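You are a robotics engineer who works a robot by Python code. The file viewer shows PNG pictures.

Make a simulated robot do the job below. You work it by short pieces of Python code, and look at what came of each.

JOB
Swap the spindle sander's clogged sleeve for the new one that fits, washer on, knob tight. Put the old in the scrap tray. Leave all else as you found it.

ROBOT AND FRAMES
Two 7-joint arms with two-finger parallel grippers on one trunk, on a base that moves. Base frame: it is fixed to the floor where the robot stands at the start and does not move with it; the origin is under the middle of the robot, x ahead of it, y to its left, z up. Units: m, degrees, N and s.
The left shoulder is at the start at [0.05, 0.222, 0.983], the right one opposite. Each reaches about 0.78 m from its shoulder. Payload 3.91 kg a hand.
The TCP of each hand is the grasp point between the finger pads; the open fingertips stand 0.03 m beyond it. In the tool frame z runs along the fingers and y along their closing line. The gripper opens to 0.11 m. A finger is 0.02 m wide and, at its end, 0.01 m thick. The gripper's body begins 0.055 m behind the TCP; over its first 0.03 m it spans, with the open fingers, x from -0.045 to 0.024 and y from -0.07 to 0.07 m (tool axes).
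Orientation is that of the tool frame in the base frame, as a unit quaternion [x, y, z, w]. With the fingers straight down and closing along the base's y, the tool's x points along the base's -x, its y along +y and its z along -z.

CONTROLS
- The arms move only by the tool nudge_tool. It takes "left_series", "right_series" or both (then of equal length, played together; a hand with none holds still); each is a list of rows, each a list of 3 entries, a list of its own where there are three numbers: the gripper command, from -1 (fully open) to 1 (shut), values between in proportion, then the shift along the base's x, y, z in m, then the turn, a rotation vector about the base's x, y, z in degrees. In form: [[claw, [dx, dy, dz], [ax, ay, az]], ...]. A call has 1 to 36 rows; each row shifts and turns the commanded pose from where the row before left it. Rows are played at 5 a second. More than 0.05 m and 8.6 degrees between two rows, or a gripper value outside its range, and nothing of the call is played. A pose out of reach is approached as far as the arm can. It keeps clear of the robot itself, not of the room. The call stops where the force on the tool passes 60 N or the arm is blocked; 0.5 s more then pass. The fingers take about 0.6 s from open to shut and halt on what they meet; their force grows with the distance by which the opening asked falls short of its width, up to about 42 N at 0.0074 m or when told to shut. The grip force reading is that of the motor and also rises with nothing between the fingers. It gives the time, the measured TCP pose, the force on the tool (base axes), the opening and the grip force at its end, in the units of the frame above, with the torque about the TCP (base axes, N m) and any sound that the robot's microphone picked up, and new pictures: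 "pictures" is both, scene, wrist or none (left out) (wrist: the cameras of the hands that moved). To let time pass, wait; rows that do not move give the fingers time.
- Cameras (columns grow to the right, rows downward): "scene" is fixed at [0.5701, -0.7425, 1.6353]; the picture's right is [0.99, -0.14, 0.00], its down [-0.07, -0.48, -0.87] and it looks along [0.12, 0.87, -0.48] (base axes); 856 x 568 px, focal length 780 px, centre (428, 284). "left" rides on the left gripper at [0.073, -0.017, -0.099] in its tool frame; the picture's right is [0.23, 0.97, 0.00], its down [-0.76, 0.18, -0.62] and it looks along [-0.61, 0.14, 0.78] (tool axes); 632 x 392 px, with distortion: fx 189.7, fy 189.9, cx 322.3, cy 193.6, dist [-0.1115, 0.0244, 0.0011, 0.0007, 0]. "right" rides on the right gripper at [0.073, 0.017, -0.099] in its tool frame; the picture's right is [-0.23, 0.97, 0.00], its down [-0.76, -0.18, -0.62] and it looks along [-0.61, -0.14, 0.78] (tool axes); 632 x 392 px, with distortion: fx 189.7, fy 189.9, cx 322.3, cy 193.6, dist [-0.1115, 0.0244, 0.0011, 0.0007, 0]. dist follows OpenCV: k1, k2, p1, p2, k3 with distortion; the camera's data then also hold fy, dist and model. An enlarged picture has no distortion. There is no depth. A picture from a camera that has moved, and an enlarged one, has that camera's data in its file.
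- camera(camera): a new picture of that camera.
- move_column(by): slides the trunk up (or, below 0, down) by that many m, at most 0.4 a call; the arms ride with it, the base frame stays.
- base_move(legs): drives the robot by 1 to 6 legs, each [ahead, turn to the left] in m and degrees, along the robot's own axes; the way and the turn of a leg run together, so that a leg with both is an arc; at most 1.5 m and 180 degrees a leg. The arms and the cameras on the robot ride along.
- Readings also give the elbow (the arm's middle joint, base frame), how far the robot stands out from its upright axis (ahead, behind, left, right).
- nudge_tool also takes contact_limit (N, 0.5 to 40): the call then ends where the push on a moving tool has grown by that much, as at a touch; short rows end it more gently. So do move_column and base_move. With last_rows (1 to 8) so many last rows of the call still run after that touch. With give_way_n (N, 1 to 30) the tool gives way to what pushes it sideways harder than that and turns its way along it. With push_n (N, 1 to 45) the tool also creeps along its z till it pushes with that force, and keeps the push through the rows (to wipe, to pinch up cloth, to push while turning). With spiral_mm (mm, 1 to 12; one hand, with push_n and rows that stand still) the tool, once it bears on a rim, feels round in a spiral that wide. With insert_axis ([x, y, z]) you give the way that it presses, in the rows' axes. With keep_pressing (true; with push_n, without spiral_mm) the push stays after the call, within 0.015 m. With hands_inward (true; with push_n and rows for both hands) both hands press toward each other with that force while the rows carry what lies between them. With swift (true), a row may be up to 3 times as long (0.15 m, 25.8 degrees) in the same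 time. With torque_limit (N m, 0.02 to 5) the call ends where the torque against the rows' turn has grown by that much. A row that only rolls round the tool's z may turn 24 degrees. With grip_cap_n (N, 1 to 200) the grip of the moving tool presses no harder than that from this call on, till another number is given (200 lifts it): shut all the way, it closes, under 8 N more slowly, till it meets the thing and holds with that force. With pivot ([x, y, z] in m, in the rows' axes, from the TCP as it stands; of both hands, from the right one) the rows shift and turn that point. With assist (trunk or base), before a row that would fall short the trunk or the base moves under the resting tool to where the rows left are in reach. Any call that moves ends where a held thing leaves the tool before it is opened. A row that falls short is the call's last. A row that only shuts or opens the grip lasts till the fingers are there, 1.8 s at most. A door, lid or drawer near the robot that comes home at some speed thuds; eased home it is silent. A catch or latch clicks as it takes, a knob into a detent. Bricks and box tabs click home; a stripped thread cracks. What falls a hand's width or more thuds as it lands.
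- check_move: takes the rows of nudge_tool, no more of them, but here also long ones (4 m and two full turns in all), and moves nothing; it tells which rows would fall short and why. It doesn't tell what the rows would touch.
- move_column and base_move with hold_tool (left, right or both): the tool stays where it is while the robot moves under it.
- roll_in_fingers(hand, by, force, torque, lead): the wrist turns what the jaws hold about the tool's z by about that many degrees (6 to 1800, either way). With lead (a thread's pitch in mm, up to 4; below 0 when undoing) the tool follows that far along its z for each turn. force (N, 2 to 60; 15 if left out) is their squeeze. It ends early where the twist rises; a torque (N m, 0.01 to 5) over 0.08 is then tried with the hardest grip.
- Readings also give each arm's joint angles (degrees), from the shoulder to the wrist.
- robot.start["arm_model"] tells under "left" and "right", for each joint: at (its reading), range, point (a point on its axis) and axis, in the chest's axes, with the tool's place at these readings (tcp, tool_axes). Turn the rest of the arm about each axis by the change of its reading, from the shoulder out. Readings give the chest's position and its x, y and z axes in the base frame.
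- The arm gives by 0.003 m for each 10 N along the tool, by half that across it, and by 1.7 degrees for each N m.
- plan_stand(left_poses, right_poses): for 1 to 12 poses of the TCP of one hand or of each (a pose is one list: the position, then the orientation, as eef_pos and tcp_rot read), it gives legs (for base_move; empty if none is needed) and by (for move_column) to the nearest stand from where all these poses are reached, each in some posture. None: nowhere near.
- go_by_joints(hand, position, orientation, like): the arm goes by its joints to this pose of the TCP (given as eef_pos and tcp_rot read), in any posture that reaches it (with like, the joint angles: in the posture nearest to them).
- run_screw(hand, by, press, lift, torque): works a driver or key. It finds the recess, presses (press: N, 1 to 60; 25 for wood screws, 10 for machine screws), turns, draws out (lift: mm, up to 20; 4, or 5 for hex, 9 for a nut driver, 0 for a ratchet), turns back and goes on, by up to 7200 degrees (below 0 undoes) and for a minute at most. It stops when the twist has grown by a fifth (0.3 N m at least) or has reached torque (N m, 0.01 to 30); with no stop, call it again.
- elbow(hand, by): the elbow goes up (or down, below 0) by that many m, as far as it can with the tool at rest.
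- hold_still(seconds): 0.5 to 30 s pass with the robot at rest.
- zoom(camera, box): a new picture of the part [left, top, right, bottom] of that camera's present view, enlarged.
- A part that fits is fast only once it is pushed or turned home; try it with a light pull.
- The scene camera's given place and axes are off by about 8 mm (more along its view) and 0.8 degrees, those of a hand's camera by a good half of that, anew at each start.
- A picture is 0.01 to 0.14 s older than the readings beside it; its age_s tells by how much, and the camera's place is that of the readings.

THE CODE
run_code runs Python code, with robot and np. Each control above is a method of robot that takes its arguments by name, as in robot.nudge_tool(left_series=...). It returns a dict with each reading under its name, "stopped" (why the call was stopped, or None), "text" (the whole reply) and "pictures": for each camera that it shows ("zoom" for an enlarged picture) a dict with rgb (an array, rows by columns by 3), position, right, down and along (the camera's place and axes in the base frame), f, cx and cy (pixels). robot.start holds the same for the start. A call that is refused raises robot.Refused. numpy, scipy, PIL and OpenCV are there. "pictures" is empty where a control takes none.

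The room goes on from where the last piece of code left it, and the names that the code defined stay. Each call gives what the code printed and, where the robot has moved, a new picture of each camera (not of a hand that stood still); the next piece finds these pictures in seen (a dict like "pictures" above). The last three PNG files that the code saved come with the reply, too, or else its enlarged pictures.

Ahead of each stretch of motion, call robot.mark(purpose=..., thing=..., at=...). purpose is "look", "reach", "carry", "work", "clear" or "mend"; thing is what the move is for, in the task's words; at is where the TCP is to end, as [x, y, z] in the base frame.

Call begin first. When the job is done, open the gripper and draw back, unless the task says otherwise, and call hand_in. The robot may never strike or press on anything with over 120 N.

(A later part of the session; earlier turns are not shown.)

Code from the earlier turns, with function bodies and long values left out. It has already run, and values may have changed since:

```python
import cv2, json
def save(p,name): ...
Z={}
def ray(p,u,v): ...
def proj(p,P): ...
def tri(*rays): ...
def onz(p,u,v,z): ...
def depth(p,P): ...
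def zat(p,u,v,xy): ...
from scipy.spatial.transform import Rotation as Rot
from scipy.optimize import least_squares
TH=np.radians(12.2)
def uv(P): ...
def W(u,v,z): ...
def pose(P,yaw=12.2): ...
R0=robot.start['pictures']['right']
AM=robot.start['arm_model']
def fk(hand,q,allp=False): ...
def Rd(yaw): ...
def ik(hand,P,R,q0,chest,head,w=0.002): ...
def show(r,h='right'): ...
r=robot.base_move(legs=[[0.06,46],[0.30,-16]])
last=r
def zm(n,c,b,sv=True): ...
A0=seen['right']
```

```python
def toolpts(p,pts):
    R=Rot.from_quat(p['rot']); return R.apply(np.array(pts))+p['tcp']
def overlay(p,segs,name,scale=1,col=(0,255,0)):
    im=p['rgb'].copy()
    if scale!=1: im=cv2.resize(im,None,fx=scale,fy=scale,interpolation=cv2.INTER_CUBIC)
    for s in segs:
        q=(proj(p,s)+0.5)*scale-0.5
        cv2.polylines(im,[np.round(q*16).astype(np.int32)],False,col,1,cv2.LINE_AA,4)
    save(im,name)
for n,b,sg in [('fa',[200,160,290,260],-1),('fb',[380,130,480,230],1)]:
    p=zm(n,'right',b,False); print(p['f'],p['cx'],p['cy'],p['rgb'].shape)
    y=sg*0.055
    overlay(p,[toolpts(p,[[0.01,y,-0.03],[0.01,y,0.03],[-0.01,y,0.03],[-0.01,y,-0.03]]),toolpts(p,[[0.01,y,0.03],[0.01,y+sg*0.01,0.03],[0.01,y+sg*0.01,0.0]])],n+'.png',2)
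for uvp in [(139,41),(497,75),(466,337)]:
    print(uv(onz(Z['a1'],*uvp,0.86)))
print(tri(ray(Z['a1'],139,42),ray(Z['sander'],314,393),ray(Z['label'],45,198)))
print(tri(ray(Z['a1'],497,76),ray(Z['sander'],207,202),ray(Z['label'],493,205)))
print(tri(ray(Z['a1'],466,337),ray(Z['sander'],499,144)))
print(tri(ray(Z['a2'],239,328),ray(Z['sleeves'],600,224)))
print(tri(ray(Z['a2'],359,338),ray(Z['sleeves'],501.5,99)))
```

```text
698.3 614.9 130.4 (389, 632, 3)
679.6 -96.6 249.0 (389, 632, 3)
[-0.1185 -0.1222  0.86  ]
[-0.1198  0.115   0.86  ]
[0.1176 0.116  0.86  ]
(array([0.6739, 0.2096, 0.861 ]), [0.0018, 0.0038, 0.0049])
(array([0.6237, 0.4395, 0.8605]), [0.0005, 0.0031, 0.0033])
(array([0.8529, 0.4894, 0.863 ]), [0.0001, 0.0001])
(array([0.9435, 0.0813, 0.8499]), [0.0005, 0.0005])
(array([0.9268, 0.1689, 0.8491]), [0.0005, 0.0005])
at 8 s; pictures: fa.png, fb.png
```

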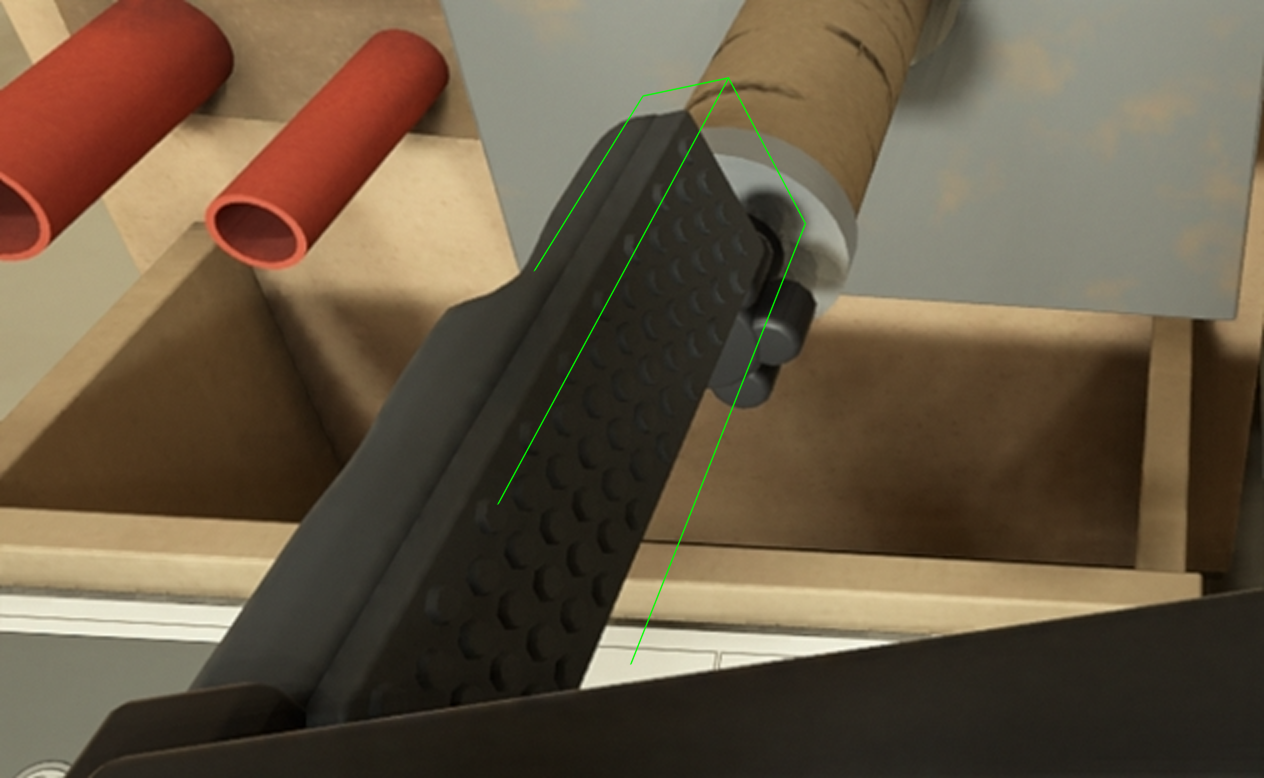

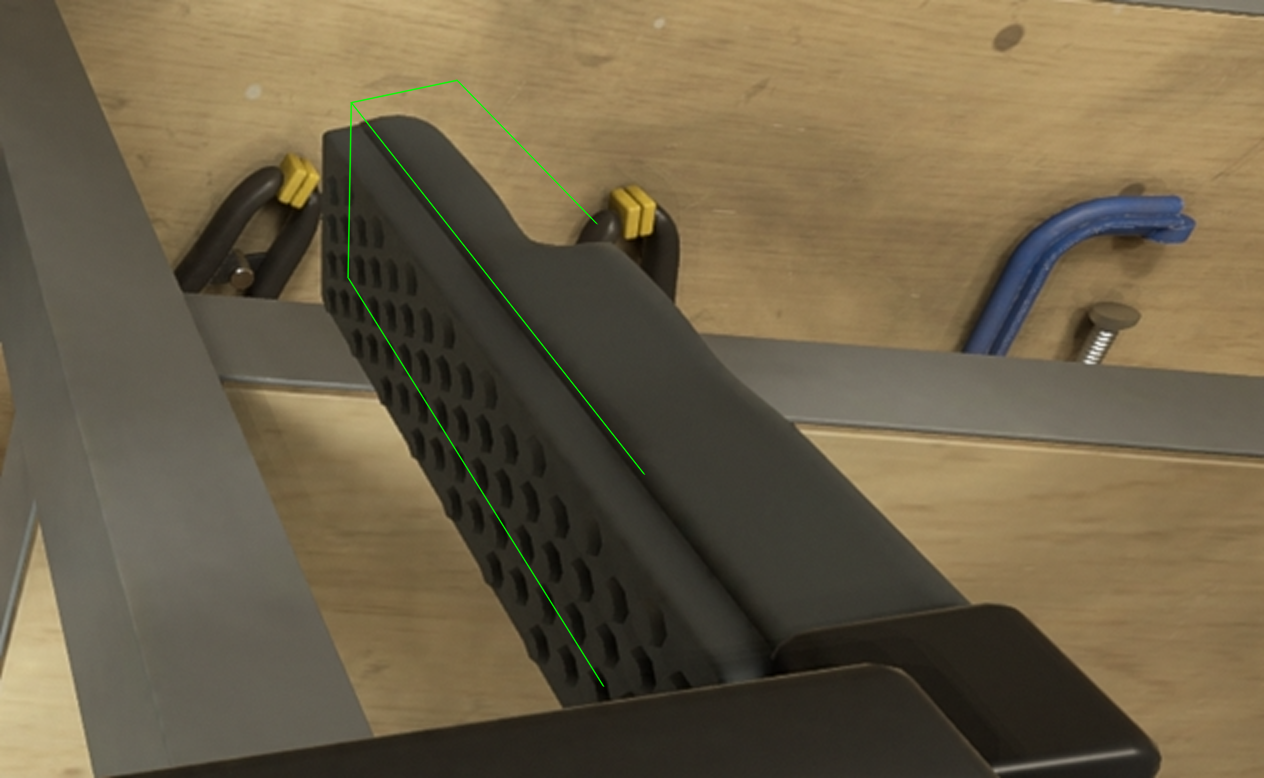

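```python
def camtool(p):
    R=Rot.from_quat(p['rot']).inv()
    return R.apply(p['position']-p['tcp']), np.stack([R.apply(p[k]) for k in ('right','down','along')],1)
C0,M0=camtool(Z['fa']); print(C0,M0)
def corr(p,cal):
    # cal: dpos(3, tool), drot(3, tool, rad)
    q=dict(p); R=Rot.from_quat(p['rot'])
    q['position']=p['position']+R.apply(cal[:3])
    D=Rot.from_rotvec(R.apply(cal[3:6]))
    for k in ('right','down','along'): q[k]=D.apply(p[k])
    return q
def h2(u,v,s=2): return np.array([(u+0.5)/s-0.5,(v+0.5)/s-0.5])
FO=[('fa',-1,0.1099,1,'pt',h2(688,111)),('fa',-1,0.1099,-1,'pt',h2(765,250)),('fa',-1,0.1099,1,'ln',h2(337,722)),('fa',-1,0.1099,-1,'ln',h2(581,688)),('fa',-1,0.1099,-1,'ln',h2(706,390)),
    ('fb',1,0.1099,1,'pt',h2(324,134)),('fb',1,0.1099,-1,'pt',h2(323,305)),('fb',1,0.1099,1,'ln',h2(722,680)),('fb',1,0.1099,-1,'ln',h2(566,708))]
def fres(cal,hw,dy,tz):
    out=[]
    for n,sg,w,sx,kind,px in FO:
        p=corr(Z[n],cal); y=sg*(w/2+dy)
        a,b=proj(p,toolpts(p,[[sx*hw,y,tz],[sx*hw,y,-0.02]]))
        if kind=='pt': out+=list((a-px)/1.5)
        else:
            d=(b-a)/np.linalg.norm(b-a); e=px-a; out.append((d[0]*e[1]-d[1]*e[0])/1.5)
    return out
def f(x):
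    return np.r_[fres(x[:6],x[6],x[7],x[8]),x[:3]/0.004,x[3:6]/0.007,(x[6]-0.01)/0.001,x[7]/0.001,(x[8]-0.03)/0.001]
s=least_squares(f,np.r_[np.zeros(6),0.01,0,0.03],x_scale=0.001); print(s.x,np.round(s.fun,1)); CAL=s.x[:6]
print(np.sqrt(np.diag(np.linalg.inv(s.jac.T@s.jac))))
a1=corr(Z['a1'],CAL)
for z in (0.855,0.86,0.865):
    cs=[onz(a1,*uvp,z) for uvp in [(139,42),(497,76),(466,337)]]
    print(z,(cs[0]+cs[2])/2,np.linalg.norm(cs[0]-cs[1]),np.linalg.norm(cs[2]-cs[1]))
```

```text
[ 0.0736  0.0149 -0.0989] [[-0.2256 -0.7615 -0.6076]
 [ 0.9742 -0.1759 -0.1412]
 [ 0.0006 -0.6237  0.7817]]
[ 0.0001  0.0035  0.0028 -0.0019  0.005  -0.0009  0.0097  0.0004  0.0298] [-0.1 -0.2  0.1  0.3  0.5 -0.5  0.1  0.3  0.   0.3 -0.6  0.5 -1.1  0.
  0.9  0.7 -0.3  0.7 -0.1 -0.3  0.4 -0.2]
[0.0012 0.0006 0.0021 0.0025 0.0036 0.0033 0.0002 0.0008 0.001 ]
0.855 [0.7623 0.3512 0.855 ] 0.23866155682989473 0.23692835179098073
0.86 [0.7594 0.3519 0.86  ] 0.2353856753159797 0.2336762603437285
0.865 [0.7566 0.3525 0.865 ] 0.23210979380206465 0.23042416889647613
at 8 s; pictures: none, as the robot has not moved
```

```python
from scipy.interpolate import CubicSpline, PchipInterpolator
def cw(w): return float(np.clip(1-w/0.055,-1,1))
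def cur():
    return np.array(last['right_eef_pos']),Rot.from_quat(last['right_tcp_rot'])
def yaw_of(R):
    x=R.apply([-1,0,0]); return np.degrees(np.arctan2(x[1],x[0]))
def rows_path(wps,R1=None,claw=0,claw1=None,step=0.035,astep=7.5,rnd=0.02,nmin=1,rspan=(0,1),cspan=(0,1),ease=True,P0=None,R0=None):
    """polyline with rounded corners; turn and claw spread over spans of the way"""
    p0,r0=cur()
    if P0 is not None: p0=np.array(P0)
    if R0 is not None: r0=R0
    pts=[p0]+[np.array(w,float) for w in wps]
    dense=[pts[0]]
    for i in range(1,len(pts)-1):
        a,b,c=pts[i-1],pts[i],pts[i+1]
        d=min(rnd,np.linalg.norm(b-a)/2,np.linalg.norm(c-b)/2)
        s=b+(a-b)/np.linalg.norm(a-b)*d; e=b+(c-b)/np.linalg.norm(c-b)*d
        for t in np.linspace(0,1,12): dense.append((1-t)**2*s+2*t*(1-t)*b+t*t*e)
    dense.append(pts[-1]); dense=np.array(dense)
    L=np.r_[0,np.cumsum(np.linalg.norm(np.diff(dense,axis=0),axis=1))]
    rv=np.zeros(3) if R1 is None else (R1*r0.inv()).as_rotvec(degrees=True)
    n=max(nmin,1)
    while True:
        t=np.linspace(0,1,n+1)
        s=(0.5*t+0.5*(3*t*t-2*t**3)) if ease else t
        P=np.stack([np.interp(s*L[-1],L,dense[:,k]) for k in range(3)],1)
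        fr=np.clip((s-rspan[0])/(rspan[1]-rspan[0]),0,1)
        if np.linalg.norm(np.diff(P,axis=0),axis=1).max()<=step and np.diff(fr).max()*np.linalg.norm(rv)<=astep: break
        n+=1
    fc=np.clip((s-cspan[0])/(cspan[1]-cspan[0]),0,1)
    c1=claw if claw1 is None else claw1
    return [[float(claw+(c1-claw)*fc[i+1]),[float(x) for x in P[i+1]-P[i]],[float(x) for x in rv*(fr[i+1]-fr[i])]] for i in range(n)]
def go(rows,**k):
    global last
    r=robot.nudge_tool(right_series=rows,**k); last=r; show(r); print('  yaw',round(yaw_of(cur()[1]),1),'rows',len(rows)); return r
tgt=[0.761,0.352,1.068]
rows=rows_path([[0.745,0.360,1.105],tgt],Rd(-18),claw=-1,claw1=cw(0.06),rnd=0.04)
print(robot.check_move(right_series=rows)['text'])
robot.mark(purpose='reach',thing='knob',at=tgt)
r=go(rows)
```

```text
every row is in reach
stopped None t 9.8
  eef_pos [0.7591, 0.3522, 1.0691]
  tcp_rot [0.155, 0.988, 0.001, 0.0]
  contact_force [0.2, 0.3, -0.1]
  ft_torque [-0.02, -0.02, 0.0]
  grip_width 0.0601
  grasp_force 0.0
  joint angles [113.7, 27.6, -106.1, 86.5, -68.8, 86.9, -76.3]
  elbow [0.7229, 0.0665, 1.2662]
  base [0.2867, 0.2048, 30.8] chest [0.2865, 0.2063, 1.1613]
  yaw -17.8 rows 8
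at 10 s; pictures: scene, right
```

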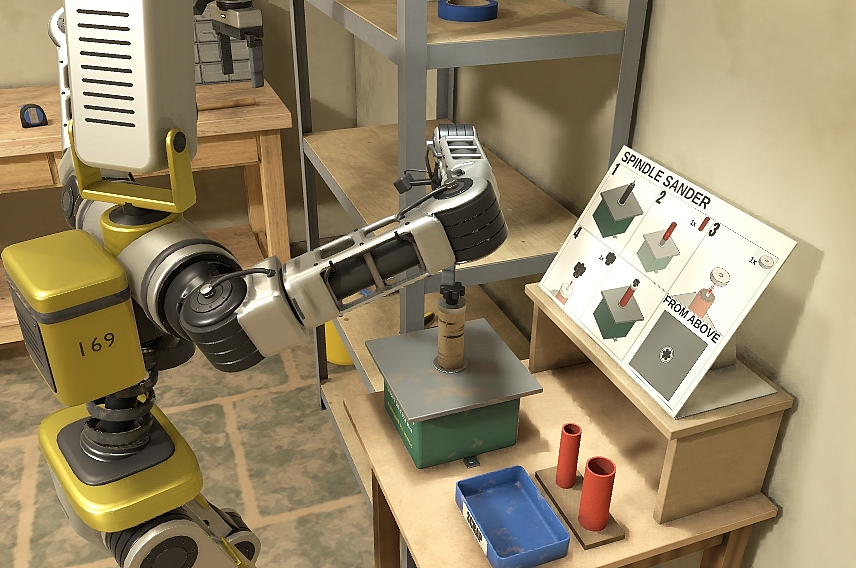

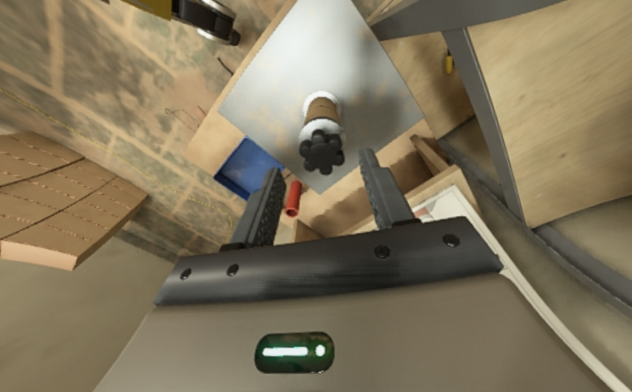

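```python
def up(n,s=2):
    im=cv2.resize(Z[n]['rgb'],None,fx=s,fy=s,interpolation=cv2.INTER_CUBIC); save(im,n+'.png')
def upg(n,s=2,g=0.65):
    im=(255*(Z[n]['rgb']/255.)**g).astype(np.uint8)
    im=cv2.resize(im,None,fx=s,fy=s,interpolation=cv2.INTER_CUBIC); save(im,n+'.png')
zm('b1','right',[275,85,370,180],False); upg('b1')
zm('b2','right',[240,135,410,250],False); upg('b2')
zm('b3','right',[205,0,440,200],False); up('b3')
zm('s2','scene',[400,240,510,385],False)
```

```text
at 10 s; pictures: b1.png, b2.png, b3.png
```

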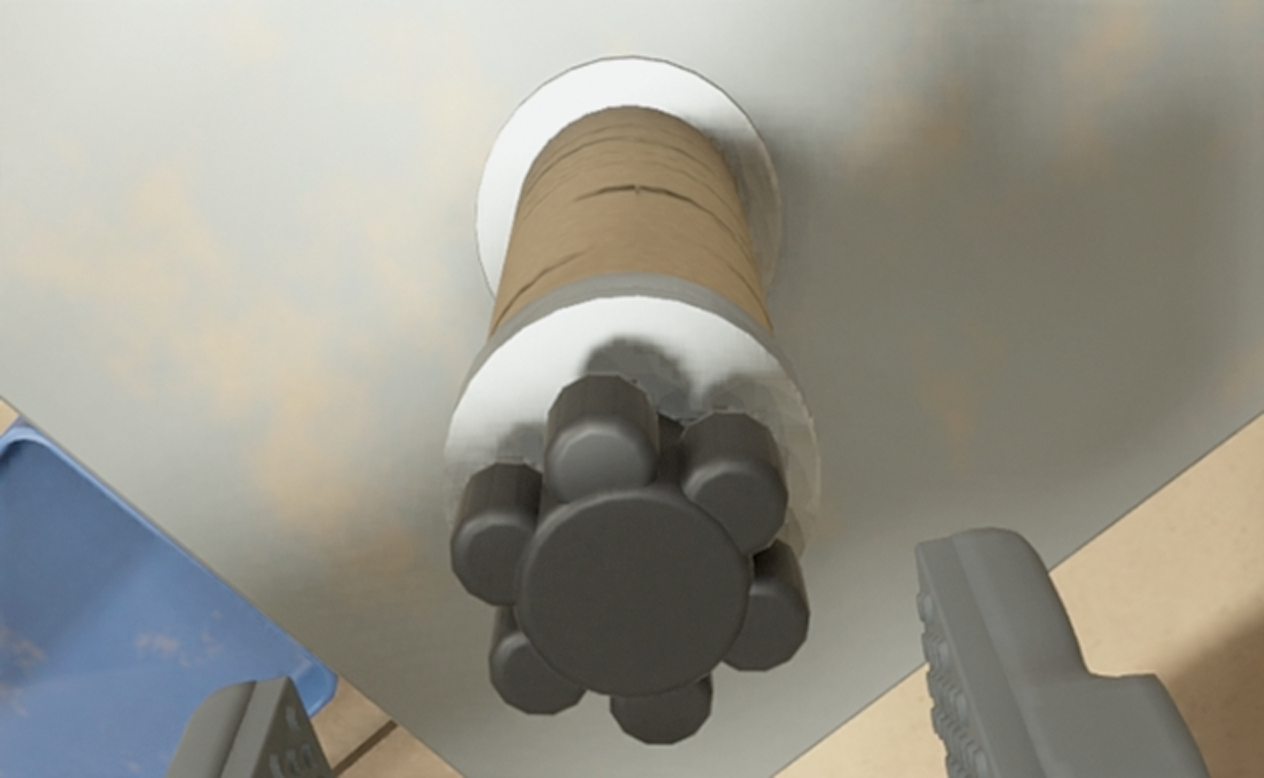

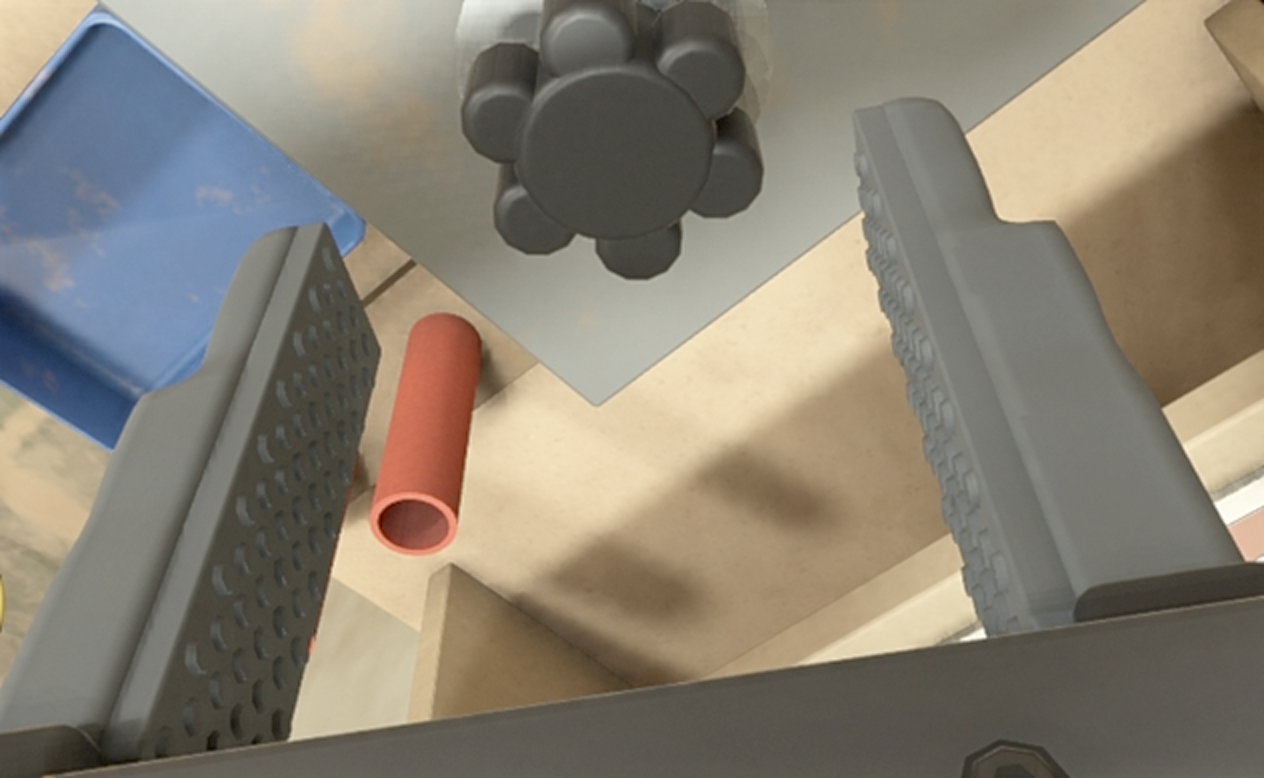

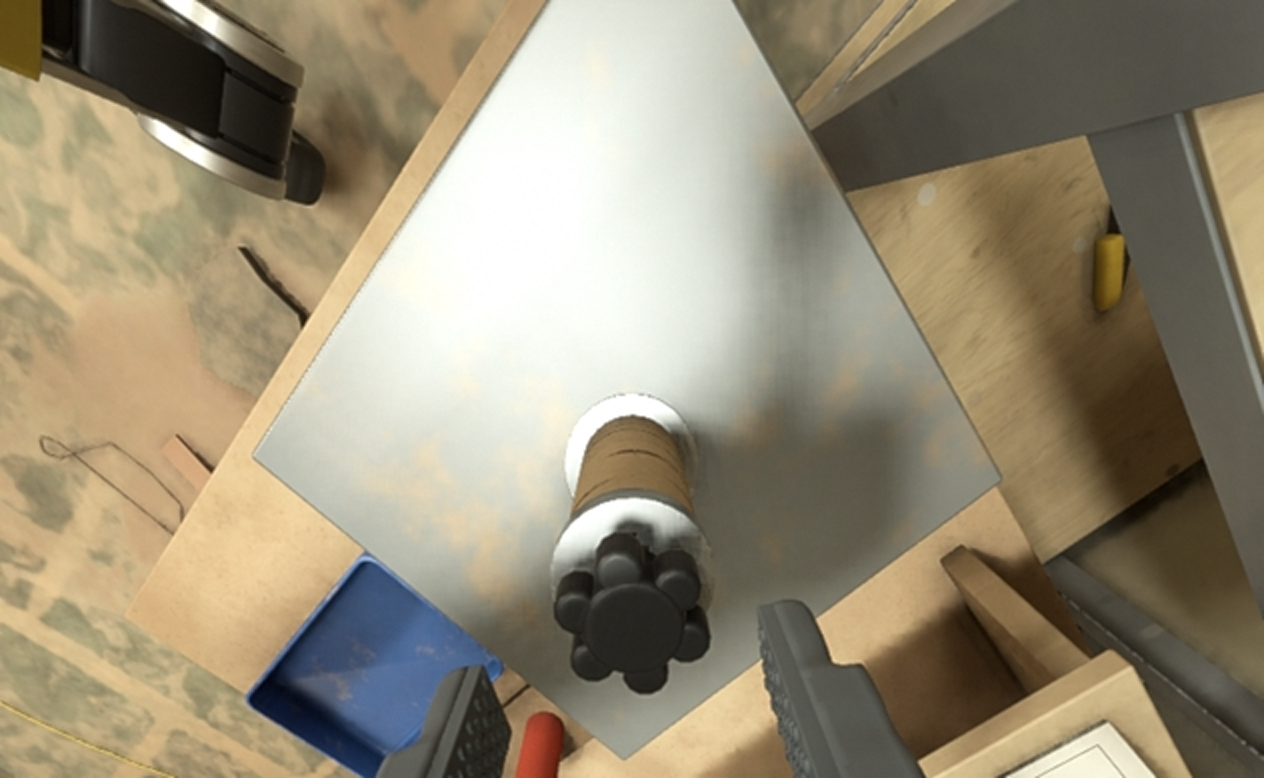

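```python
def crops(n,cs,half=20,s=10,name='crop.png',g=0.7,cols=3):
    im=(255*(Z[n]['rgb']/255.)**g).astype(np.uint8); out=[]
    im=cv2.copyMakeBorder(im,half,half,half,half,cv2.BORDER_CONSTANT)
    for (u,v) in cs:
        c=cv2.resize(im[v:v+2*half,u:u+2*half],None,fx=s,fy=s,interpolation=cv2.INTER_CUBIC)
        m=int((half+0.5)*s); cv2.line(c,(m-8,m),(m+8,m),(0,255,0),1); cv2.line(c,(m,m-8),(m,m+8),(0,255,0),1)
        out.append(c)
    while len(out)%cols: out.append(np.zeros_like(out[0]))
    save(np.vstack([np.hstack(out[i:i+cols]) for i in range(0,len(out),cols)]),name)
crops('a1',[(139,42),(497,76),(466,337),(334,186),(298,214),(371,222)],name='c1.png')
im=(255*(Z['a1']['rgb']/255.)**0.7).astype(np.uint8)[170:380,240:400]
save(cv2.resize(im,None,fx=5,fy=5,interpolation=cv2.INTER_CUBIC),'c2.png')
```

```text
at 10 s; pictures: c1.png, c2.png
```

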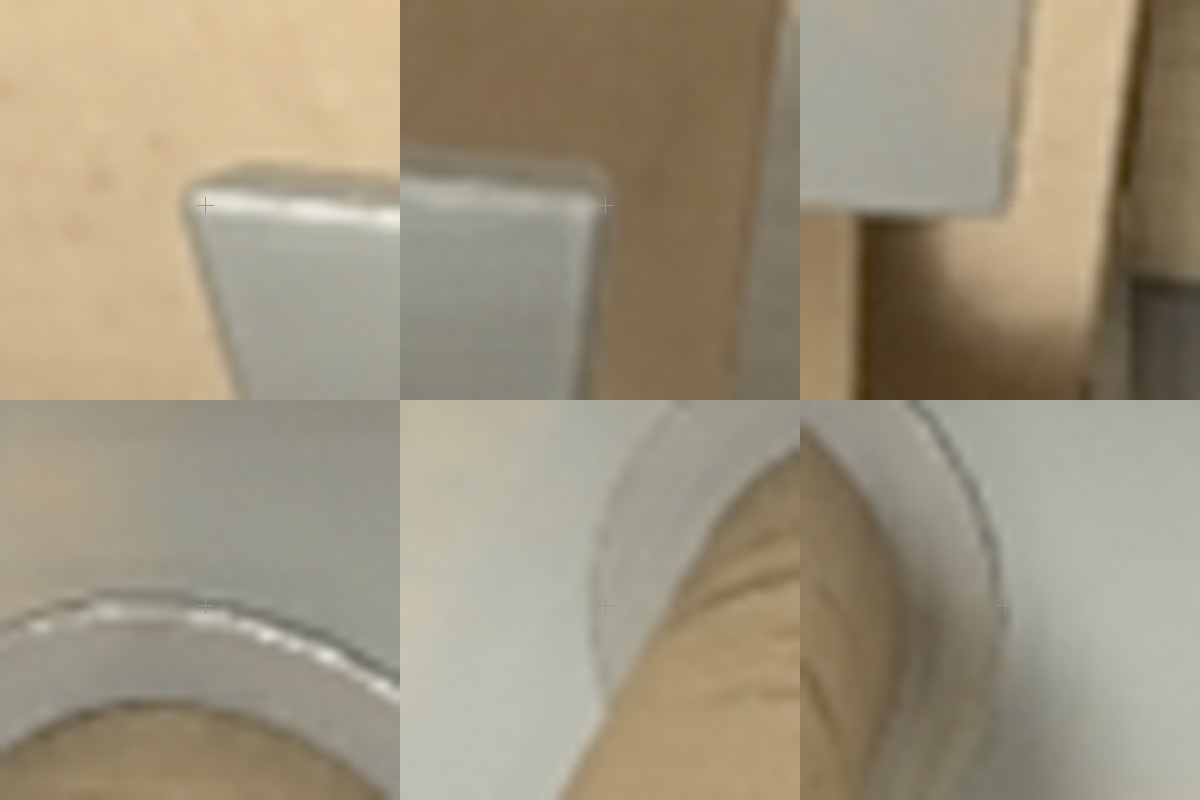

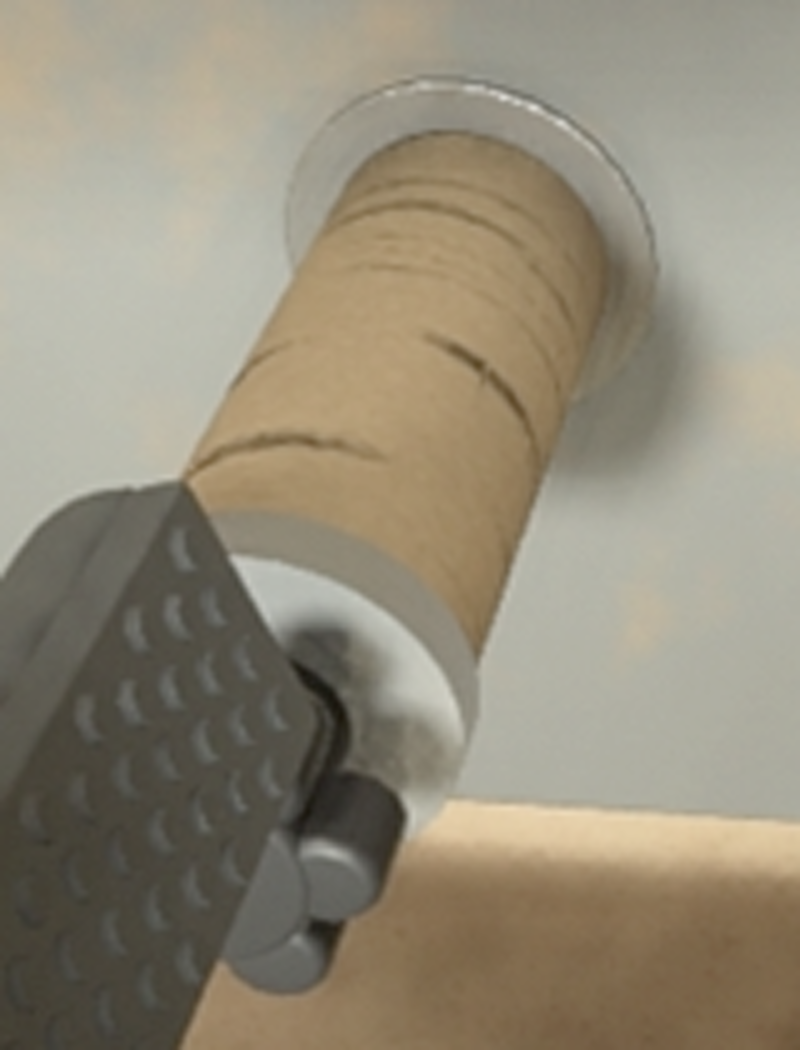

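```python
def c5(u,v): return np.array([240+(u+0.5)/5-0.5,170+(v+0.5)/5-0.5])
FO2=FO+[('b2',-1,0.0601,1,'pt',h2(326,224)),('b2',-1,0.0601,-1,'pt',h2(381,350)),('b2',-1,0.0601,1,'ln',h2(137,757)),('b2',-1,0.0601,-1,'ln',h2(290,740)),('b2',1,0.0601,1,'pt',h2(853,110)),('b2',1,0.0601,1,'ln',h2(1028,628))]
FO=FO2
corners=[('a1',-1,-1,(137,41)),('a1',-1,1,(497,75)),('a1',1,1,(466,337.7)),('b3',-1,-1,h2(252,457)),('b3',1,-1,h2(626,760)),('b3',1,1,h2(1002,480))]
circ=[('a1','ring',[c5(440,75),c5(285,215),c5(658,270),c5(560,113),c5(330,122),c5(600,385)]),
      ('b1','ring',[h2(*x) for x in [(630,56),(475,215),(784,205),(520,104),(740,107),(495,297)]]),
      ('a1','wash',[c5(240,556),c5(340,580),c5(420,645),c5(464,740),c5(440,810)]),
      ('b1','wash',[h2(*x) for x in [(632,295),(444,478),(821,485),(497,352),(765,352)]])]
def circres(p,c,r,z,pts):
    out=[]
    for px in pts:
        q=onz(p,px[0],px[1],z); out.append((np.linalg.norm(q[:2]-c)-r)*p['f']/depth(p,q))
    return out
def fB(x):
    cal=x[:6]; c=x[9:11]; zt,side,ang,rr,zw,rw,zk=x[11:18]
    dp={'a':np.zeros(3),'b':x[18:21]}
    def P(n):
        p=corr(Z[n],cal); p['position']=p['position']+dp[n[0]]; return p
    out=fres(cal,x[6],x[7],x[8])
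    u=np.array([np.cos(ang),np.sin(ang)]);v=np.array([-u[1],u[0]])
    for n,su,sv,px in corners:
        out+=list((proj(P(n),np.r_[c+side/2*(su*u+sv*v),zt])[0]-px)/1.0)
    for n,k,pts in circ:
        out+=circres(P(n),c,*((rr,zt+0.001) if k=='ring' else (rw,zw)),pts)
    out+=list((proj(P('b1'),np.r_[c,zk])[0]-h2(633,592))/1.0)
    return np.r_[out,x[:3]/0.004,x[3:6]/0.007,(x[6]-0.01)/0.001,x[7]/0.001,(x[8]-0.03)/0.001,x[18:21]/0.0007,(zk-zw-0.0306)/0.001,(zw-zt-0.1245)/0.002]
x0=np.r_[CAL,0.01,0,0.03,0.761,0.352,0.86,0.235,TH,0.029,0.984,0.024,1.015,0,0,0]
s=least_squares(fB,x0,x_scale=0.001); print(s.x); print(np.round(s.fun,1)); print(np.sqrt(np.diag(np.linalg.inv(s.jac.T@s.jac))))
XB=s.x; CAL=s.x[:6]
```

```text
[-0.0002  0.0013  0.004  -0.0052  0.0043 -0.0124  0.0095 -0.0004  0.0297
  0.7642  0.3529  0.8539  0.2389  0.2295  0.0301  0.9802  0.0243  1.0095
  0.      0.0004  0.0002]
[ 2.1 -1.8  1.6 -1.1  3.6  1.3  1.2  2.2  1.8  1.3  0.7  2.5  0.1 -2.1
 -1.6 -1.8  0.7 -3.  -3.3 -3.   1.2 -2.7  0.2 -0.1 -0.3  0.3 -0.2  0.5
 -0.1  0.7 -0.8  0.8 -0.1 -0.5  0.6  0.4 -0.  -0.1 -0.5  0.4 -0.3 -0.2
  1.4 -0.4 -0.1 -0.6 -0.4  0.4 -0.6  0.3  0.3  0.4  0.6  0.6 -0.1 -1.5
  0.8  0.6 -0.1  0.3  1.  -0.7  0.6 -1.8 -0.5 -0.4 -0.3  0.1  0.5  0.3
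 -1.3  0.9]
[0.0004 0.0003 0.0012 0.0012 0.0019 0.0022 0.0001 0.0002 0.001  0.0012
 0.0005 0.0023 0.0014 0.003  0.0003 0.0017 0.0002 0.0017 0.0007 0.0005
 0.0006]
at 10 s; pictures: none, as the robot has not moved
```

```python
for n in ('fa','a1','b1','b2'):
    print(n,camtool(Z[n])[0],Z[n]['tcp'],Z[n]['position']); print(camtool(Z[n])[1])
p=dict(R0);p['tcp']=np.array(robot.start['right_eef_pos']);p['rot']=np.array(robot.start['right_tcp_rot']);print(camtool(p))
r=robot.camera(camera='right'); print(r['text'], r.keys()); print({a:b for a,b in r['pictures']['right'].items() if a!='rgb'})
```

```text
fa [ 0.0736  0.0149 -0.0989] [0.6286 0.4199 1.1232] [0.5576 0.3954 1.2221]
[[-0.2256 -0.7615 -0.6076]
 [ 0.9742 -0.1759 -0.1412]
 [ 0.0006 -0.6237  0.7817]]
a1 [ 0.0736  0.0149 -0.0989] [0.6286 0.4199 1.1232] [0.5576 0.3954 1.2221]
[[-0.2256 -0.7615 -0.6076]
 [ 0.9742 -0.1759 -0.1412]
 [ 0.0006 -0.6237  0.7817]]
b1 [ 0.0722  0.0164 -0.0974] [0.7591 0.3522 1.0691] [0.6953 0.3897 1.1666]
[[-0.2277 -0.7614 -0.6071]
 [ 0.9737 -0.1781 -0.1416]
 [-0.0002 -0.6234  0.7819]]
b2 [ 0.0722  0.0164 -0.0974] [0.7591 0.3522 1.0691] [0.6953 0.3897 1.1666]
[[-0.2277 -0.7614 -0.6071]
 [ 0.9737 -0.1781 -0.1416]
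 [-0.0002 -0.6234  0.7819]]
(array([ 0.072 ,  0.0152, -0.0985]), array([[-0.2273, -0.7624, -0.6059],
       [ 0.9738, -0.177 , -0.1424],
       [ 0.0013, -0.6225,  0.7826]]))
taken dict_keys(['stopped', 'text', 'taken', 'pictures'])
{'position': array([0.6953, 0.3897, 1.1666]), 'right': array([0.5149, 0.8572, 0.0021]), 'down': array([ 0.6701, -0.4039,  0.6228]), 'along': array([ 0.5348, -0.3192, -0.7824]), 'f': 189.7, 'cx': 322.3, 'cy': 193.6, 'fy': 189.9, 'dist': array([-0.1115,  0.0244,  0.0011,  0.0007,  0.    ]), 'model': 'radial', 'age_s': 0.045}
at 10 s; pictures: none, as the robot has not moved
```

```python
Mn=Rot.from_matrix((camtool(Z['fa'])[1]+camtool(Z['b1'])[1]+camtool(p)[1])/3).as_matrix(); Cn=np.array([0.073,0.0168,-0.099])
def fix(p):
    """tool pose derived from the camera's pose by the nominal mount"""
    if p.get('cam')!='right': return p
    Mw=np.stack([p[k] for k in ('right','down','along')],1); R=Rot.from_matrix(Mw@Mn.T)
    p.setdefault('tcp_read',p['tcp']); p['rot']=R.as_quat(); p['tcp']=p['position']-R.apply(Cn); return p
for n in Z: fix(Z[n])
_zm=zm
def zm(n,c,b,sv=False): return fix(_zm(n,c,b,sv))
def fB(x):
    cal=x[:6]; c=x[9:11]; zt,side,ang,rr,zw,rw,zk=x[11:18]
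    def P(n):
        p=corr(Z[n],cal)
        if n[0]=='a':
            p['position']=p['position']+x[18:21]; D=Rot.from_rotvec(x[21:24])
            for k in ('right','down','along'): p[k]=D.apply(p[k])
        return p
    out=fres(cal,x[6],x[7],x[8])
    u=np.array([np.cos(ang),np.sin(ang)]);v=np.array([-u[1],u[0]])
    for n,su,sv,px in corners:
        out+=list((proj(P(n),np.r_[c+side/2*(su*u+sv*v),zt])[0]-px)/1.0)
    for n,k,pts in circ:
        out+=circres(P(n),c,*((rr,zt+0.001) if k=='ring' else (rw,zw)),pts)
    out+=list((proj(P('b1'),np.r_[c,zk])[0]-h2(633,592))/1.0)
    return np.r_[out,x[:3]/0.004,x[3:6]/0.007,(x[6]-0.01)/0.001,x[7]/0.001,(x[8]-0.03)/0.001,x[18:21]/0.0009,x[21:24]/0.002,(zk-zw-0.0306)/0.001,(zw-zt-0.1245)/0.002]
x0=np.r_[CAL,0.01,0,0.03,0.761,0.352,0.86,0.235,TH,0.029,0.984,0.024,1.015,np.zeros(6)]
s=least_squares(fB,x0,x_scale=0.001); print(s.x); print(np.round(s.fun,1)); print(np.sqrt(np.diag(np.linalg.inv(s.jac.T@s.jac))))
XB=s.x; CAL=s.x[:6]; print('tcp by cam',Z['b1']['tcp'])
```

```text
[ 0.0008  0.0016  0.0032 -0.0022  0.0027 -0.002   0.0097  0.0003  0.0298
  0.7631  0.3516  0.8552  0.2386  0.2192  0.0301  0.9808  0.0243  1.0099
 -0.0003  0.0009 -0.0007  0.0017  0.0004  0.0003]
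[-0.6 -0.4 -0.2  0.2  0.4 -0.7 -0.2  0.1 -0.3  0.1 -1.   0.4 -1.1  0.4
 -0.7  0.8  1.   0.5 -0.3 -0.2  0.8  0.4  0.1 -0.1 -0.1  0.5 -0.1  0.5
  0.4  0.6 -0.6  0.6  0.4 -0.4  0.6  0.4 -0.1 -0.1 -0.5  0.2 -0.4  0.3
  0.7 -0.1 -0.6 -0.2 -0.5  0.2 -0.8 -0.   0.   0.7  0.2  0.9 -0.3 -1.
  0.   0.7  0.2  0.4  0.8 -0.3  0.4 -0.3 -0.3  0.3 -0.2 -0.3  1.1 -0.8
  0.9  0.2  0.1 -1.5  0.6]
[0.0004 0.0003 0.0012 0.0012 0.0021 0.0023 0.0001 0.0003 0.001  0.0008
 0.0005 0.0028 0.0018 0.0032 0.0003 0.0021 0.0003 0.002  0.0008 0.0006
 0.0007 0.0016 0.0017 0.0017]
tcp by cam [0.7597 0.3516 1.0676]
at 10 s; pictures: none, as the robot has not moved
```

```python
def rel(d,claw,n=None,turn=(0,0,0),step=0.02):
    d=np.array(d,float); n=n or max(1,int(np.ceil(np.linalg.norm(d)/step)))
    return [[float(claw),[float(x) for x in d/n],[float(a)/n for a in turn]] for _ in range(n)]
robot.mark(purpose='reach',thing='knob',at=[0.7625,0.3518,1.022])
rows=rel([0.003,0,-0.016],cw(0.06),1)+rel([0,0,-0.018],cw(0.06),1)+rel([0,0,-0.012],cw(0.06),1)
r=go(rows)
zm('c1','right',[265,110,385,225]); upg('c1'); print(Z['c1']['tcp'])
```

```text
stopped None t 10.8
  eef_pos [0.7626, 0.3515, 1.0228]
  tcp_rot [0.156, 0.988, 0.001, -0.001]
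  contact_force [0.3, -0.7, 0.2]
  ft_torque [0.0, -0.01, 0.0]
  grip_width 0.0601
  grasp_force 0.0
  joint angles [109.1, 28.1, -107.9, 88.2, -72.7, 82.2, -75.3]
  elbow [0.7285, 0.065, 1.2453]
  base [0.2867, 0.2048, 30.8] chest [0.2866, 0.2063, 1.1613]
  yaw -17.9 rows 3
[0.7625 0.3515 1.0229]
at 11 s; pictures: scene, right, c1.png
```

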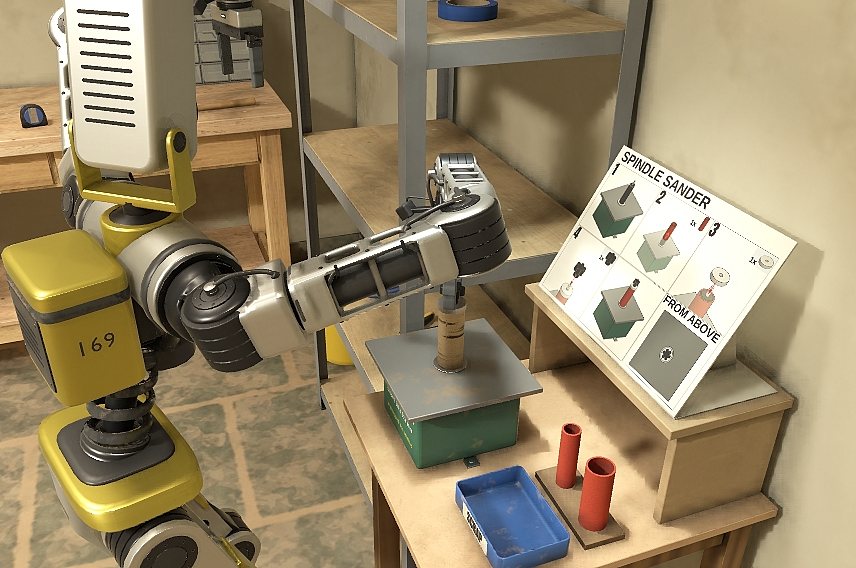

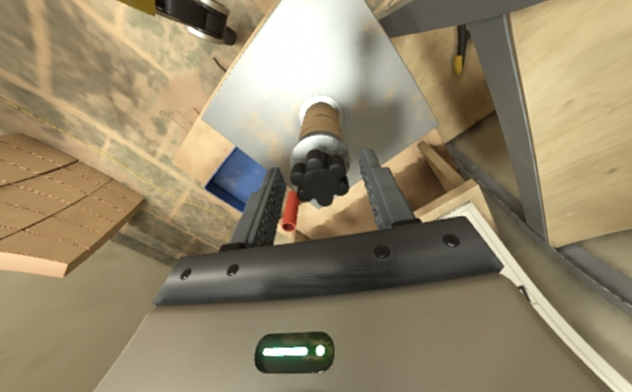

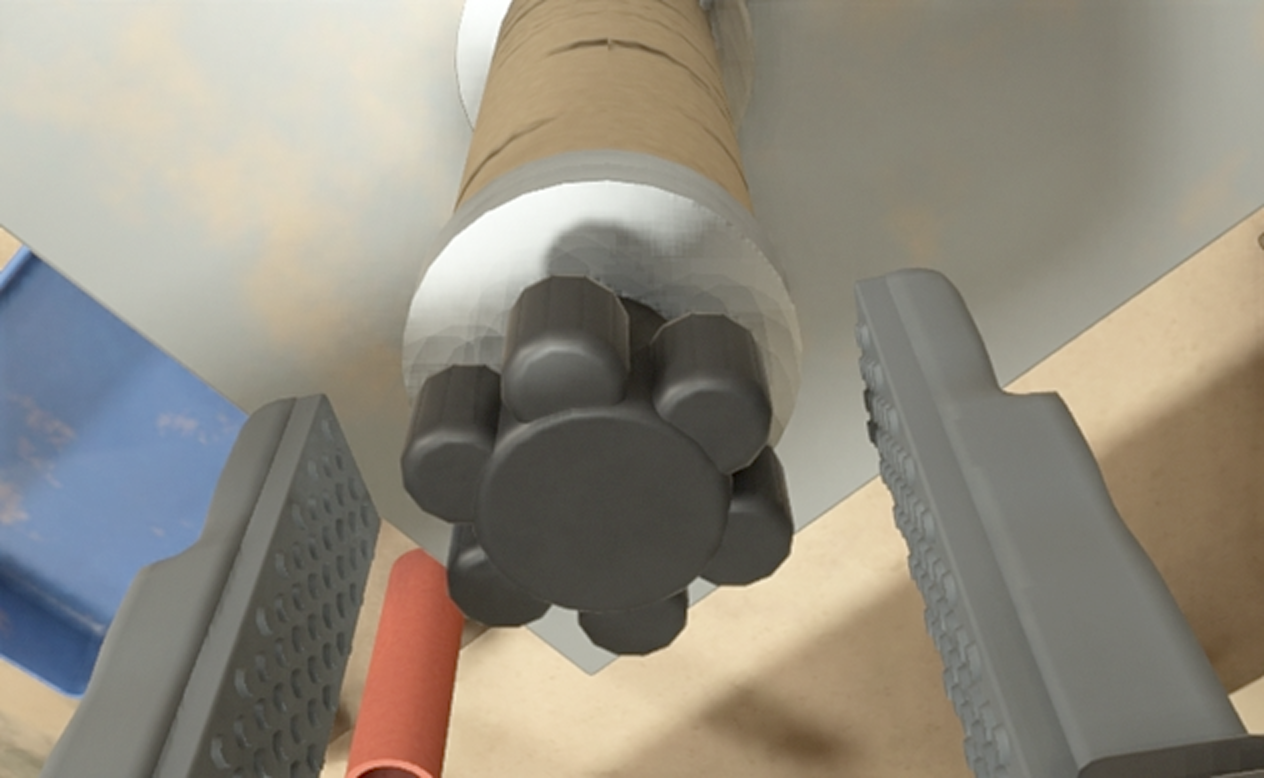

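```python
circ+= [('c1','wash',[h2(*x) for x in [(603,180),(401,360),(803,355),(455,232),(750,240),(778,446)]]),('c1','ring',[h2(456,55),h2(472,128),h2(752,50)])]
knobs=[('b1',h2(633,592)),('c1',h2(603,510))]
corners+=[('c1',1,-1,h2(592,676))]
def fB(x):
    cal=x[:6]; c=x[9:11]; zt,side,ang,rr,zw,rw,zk=x[11:18]
    def P(n):
        p=corr(Z[n],cal)
        if n[0] in 'ab':
            o=18+6*'ab'.index(n[0])
            p['position']=p['position']+x[o:o+3]; D=Rot.from_rotvec(x[o+3:o+6])
            for k in ('right','down','along'): p[k]=D.apply(p[k])
        return p
    out=fres(cal,x[6],x[7],x[8])
    u=np.array([np.cos(ang),np.sin(ang)]);v=np.array([-u[1],u[0]])
    for n,su,sv,px in corners:
        out+=list((proj(P(n),np.r_[c+side/2*(su*u+sv*v),zt])[0]-px)/1.0)
    for n,k,pts in circ:
        out+=circres(P(n),c,*((rr,zt+0.001) if k=='ring' else (rw,zw)),pts)
    for n,px in knobs: out+=list((proj(P(n),np.r_[c,zk])[0]-px)/1.0)
    return np.r_[out,x[:3]/0.004,x[3:6]/0.007,(x[6]-0.01)/0.001,x[7]/0.001,(x[8]-0.03)/0.001,x[18:21]/0.0009,x[21:24]/0.002,x[24:27]/0.0009,x[27:30]/0.002,(zk-zw-0.0306)/0.001,(zw-zt-0.1245)/0.002]
s=least_squares(fB,np.r_[XB,np.zeros(6)],x_scale=0.001); print(s.x); print(np.round(s.fun,1)); print(np.sqrt(np.diag(np.linalg.inv(s.jac.T@s.jac))))
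XB=s.x; CAL=s.x[:6]
print('knob in tool',Rot.from_quat(Z['c1']['rot']).inv().apply(np.r_[XB[9:11],XB[17]]-Z['c1']['tcp']))
```

```text
[ 0.0009  0.0016  0.0032 -0.0023  0.0023 -0.0022  0.0097  0.0004  0.0298
  0.7627  0.3514  0.8582  0.2372  0.2201  0.0299  0.9835  0.0244  1.0121
  0.0003  0.0007 -0.      0.0009 -0.0004  0.0004 -0.0001 -0.0003  0.0013
 -0.0003 -0.0001  0.0006]
[-0.6 -0.4 -0.2  0.2  0.5 -0.6 -0.3  0.1 -0.3  0.1 -0.9  0.4 -1.1  0.3
 -0.7  0.7  1.   0.5 -0.3 -0.2  0.8  0.5 -0.  -0.1 -0.2  0.3 -0.1  0.3
  0.5  0.6 -0.6  0.5  0.3 -0.4 -0.3  0.2  0.5  0.4 -0.1 -0.2 -0.5  0.4
 -0.2  0.5  0.9  0.1 -0.5 -0.  -0.3  0.6 -0.6 -0.1 -0.4  0.6 -0.9 -0.1
 -0.7 -1.4 -0.2  0.5  0.5  1.5 -0.6  1.1 -0.3  0.2 -0.8  0.   1.1 -0.9
 -0.1  0.2  0.4  0.8 -0.3  0.3 -0.3 -0.3  0.4 -0.2  0.3  0.8 -0.   0.4
 -0.2  0.2 -0.1 -0.4  1.5 -0.1 -0.1  0.3 -2.   0.4]
[0.0004 0.0003 0.0012 0.0012 0.002  0.0023 0.0001 0.0003 0.001  0.0008
 0.0005 0.0026 0.0017 0.003  0.0003 0.0019 0.0003 0.0017 0.0008 0.0006
 0.0007 0.0016 0.0017 0.0017 0.0004 0.0003 0.0006 0.0014 0.0016 0.0018]
knob in tool [-0.0003  0.      0.0108]
at 11 s; pictures: none, as the robot has not moved
```

```python
robot.mark(purpose='work',thing='knob',at=[0.7626,0.3515,1.023])
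r=go([[1,[0,0,0],[0,0,0]]],grip_cap_n=200)
r=go([[1,[0,0,0],[0,0,a]] for a in (2,3,4,6,7,8)],torque_limit=1.2); print(r['text'])
zm('d1','right',[265,110,385,225]); upg('d1')
```

```text
stopped None t 11.3
  eef_pos [0.7627, 0.3516, 1.0228]
  tcp_rot [0.155, 0.988, 0.001, -0.001]
  contact_force [0.5, 0.0, 0.8]
  ft_torque [0.04, -0.02, 0.03]
  grip_width 0.0376
  grasp_force 41.7
  joint angles [109.1, 28.1, -107.9, 88.2, -72.7, 82.2, -75.4]
  elbow [0.7285, 0.065, 1.2453]
  base [0.2867, 0.2048, 30.8] chest [0.2866, 0.2064, 1.1613]
  yaw -17.8 rows 1
stopped None t 12.9
  eef_pos [0.7628, 0.3518, 1.0229]
  tcp_rot [-0.106, 0.994, 0.001, 0.0]
  contact_force [-3.5, 0.5, 2.6]
  ft_torque [0.0, 0.03, -0.03]
  grip_width 0.0376
  grasp_force 41.8
  joint angles [107.4, 28.4, -106.1, 87.9, -74.1, 83.2, -105.2]
  elbow [0.7284, 0.0682, 1.2407]
  base [0.2867, 0.2048, 30.8] chest [0.2852, 0.2079, 1.1645]
  yaw 12.2 rows 6
time_s: 12.9
left_eef_pos: [0.425, 0.7424, 1.2933]
left_tcp_rot: [-0.262, 0.965, 0.0, 0.0]
left_contact_force: [0.2, 1.1, -0.1]
left_ft_torque: [0.02, -0.02, 0.0]
left_grip_width: 0.11
left_grasp_force: 0.1
left_joint angles: [-16.5, 135.3, 34.7, 72.2, 130.1, -110.5, 10.5]
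left_elbow: [0.1825, 0.6365, 1.3726]
right_eef_pos: [0.7628, 0.3518, 1.0229]
right_tcp_rot: [-0.106, 0.994, 0.001, 0.0]
right_contact_force: [-3.5, 0.5, 2.6]
right_ft_torque: [0.0, 0.03, -0.03]
right_grip_width: 0.0376
right_grasp_force: 41.8
right_joint angles: [107.4, 28.4, -106.1, 87.9, -74.1, 83.2, -105.2]
right_elbow: [0.7284, 0.0682, 1.2407]
right joints allow a turn about the tool's z of: [290.0, -60.0]
trunk travel left (down, up): [-0.405, 0.077]
robot x, y, heading: [0.2867, 0.2048, 30.8]
stands out: [0.532, 0.293, 0.495, 0.415]
chest position: [0.2852, 0.2079, 1.1645]
chest axes: [[0.8609, 0.5087, 0.0008], [-0.5087, 0.8609, -0.0004], [-0.0009, 0.0, 1.0]]
at 13 s; pictures: scene, right, d1.png
```

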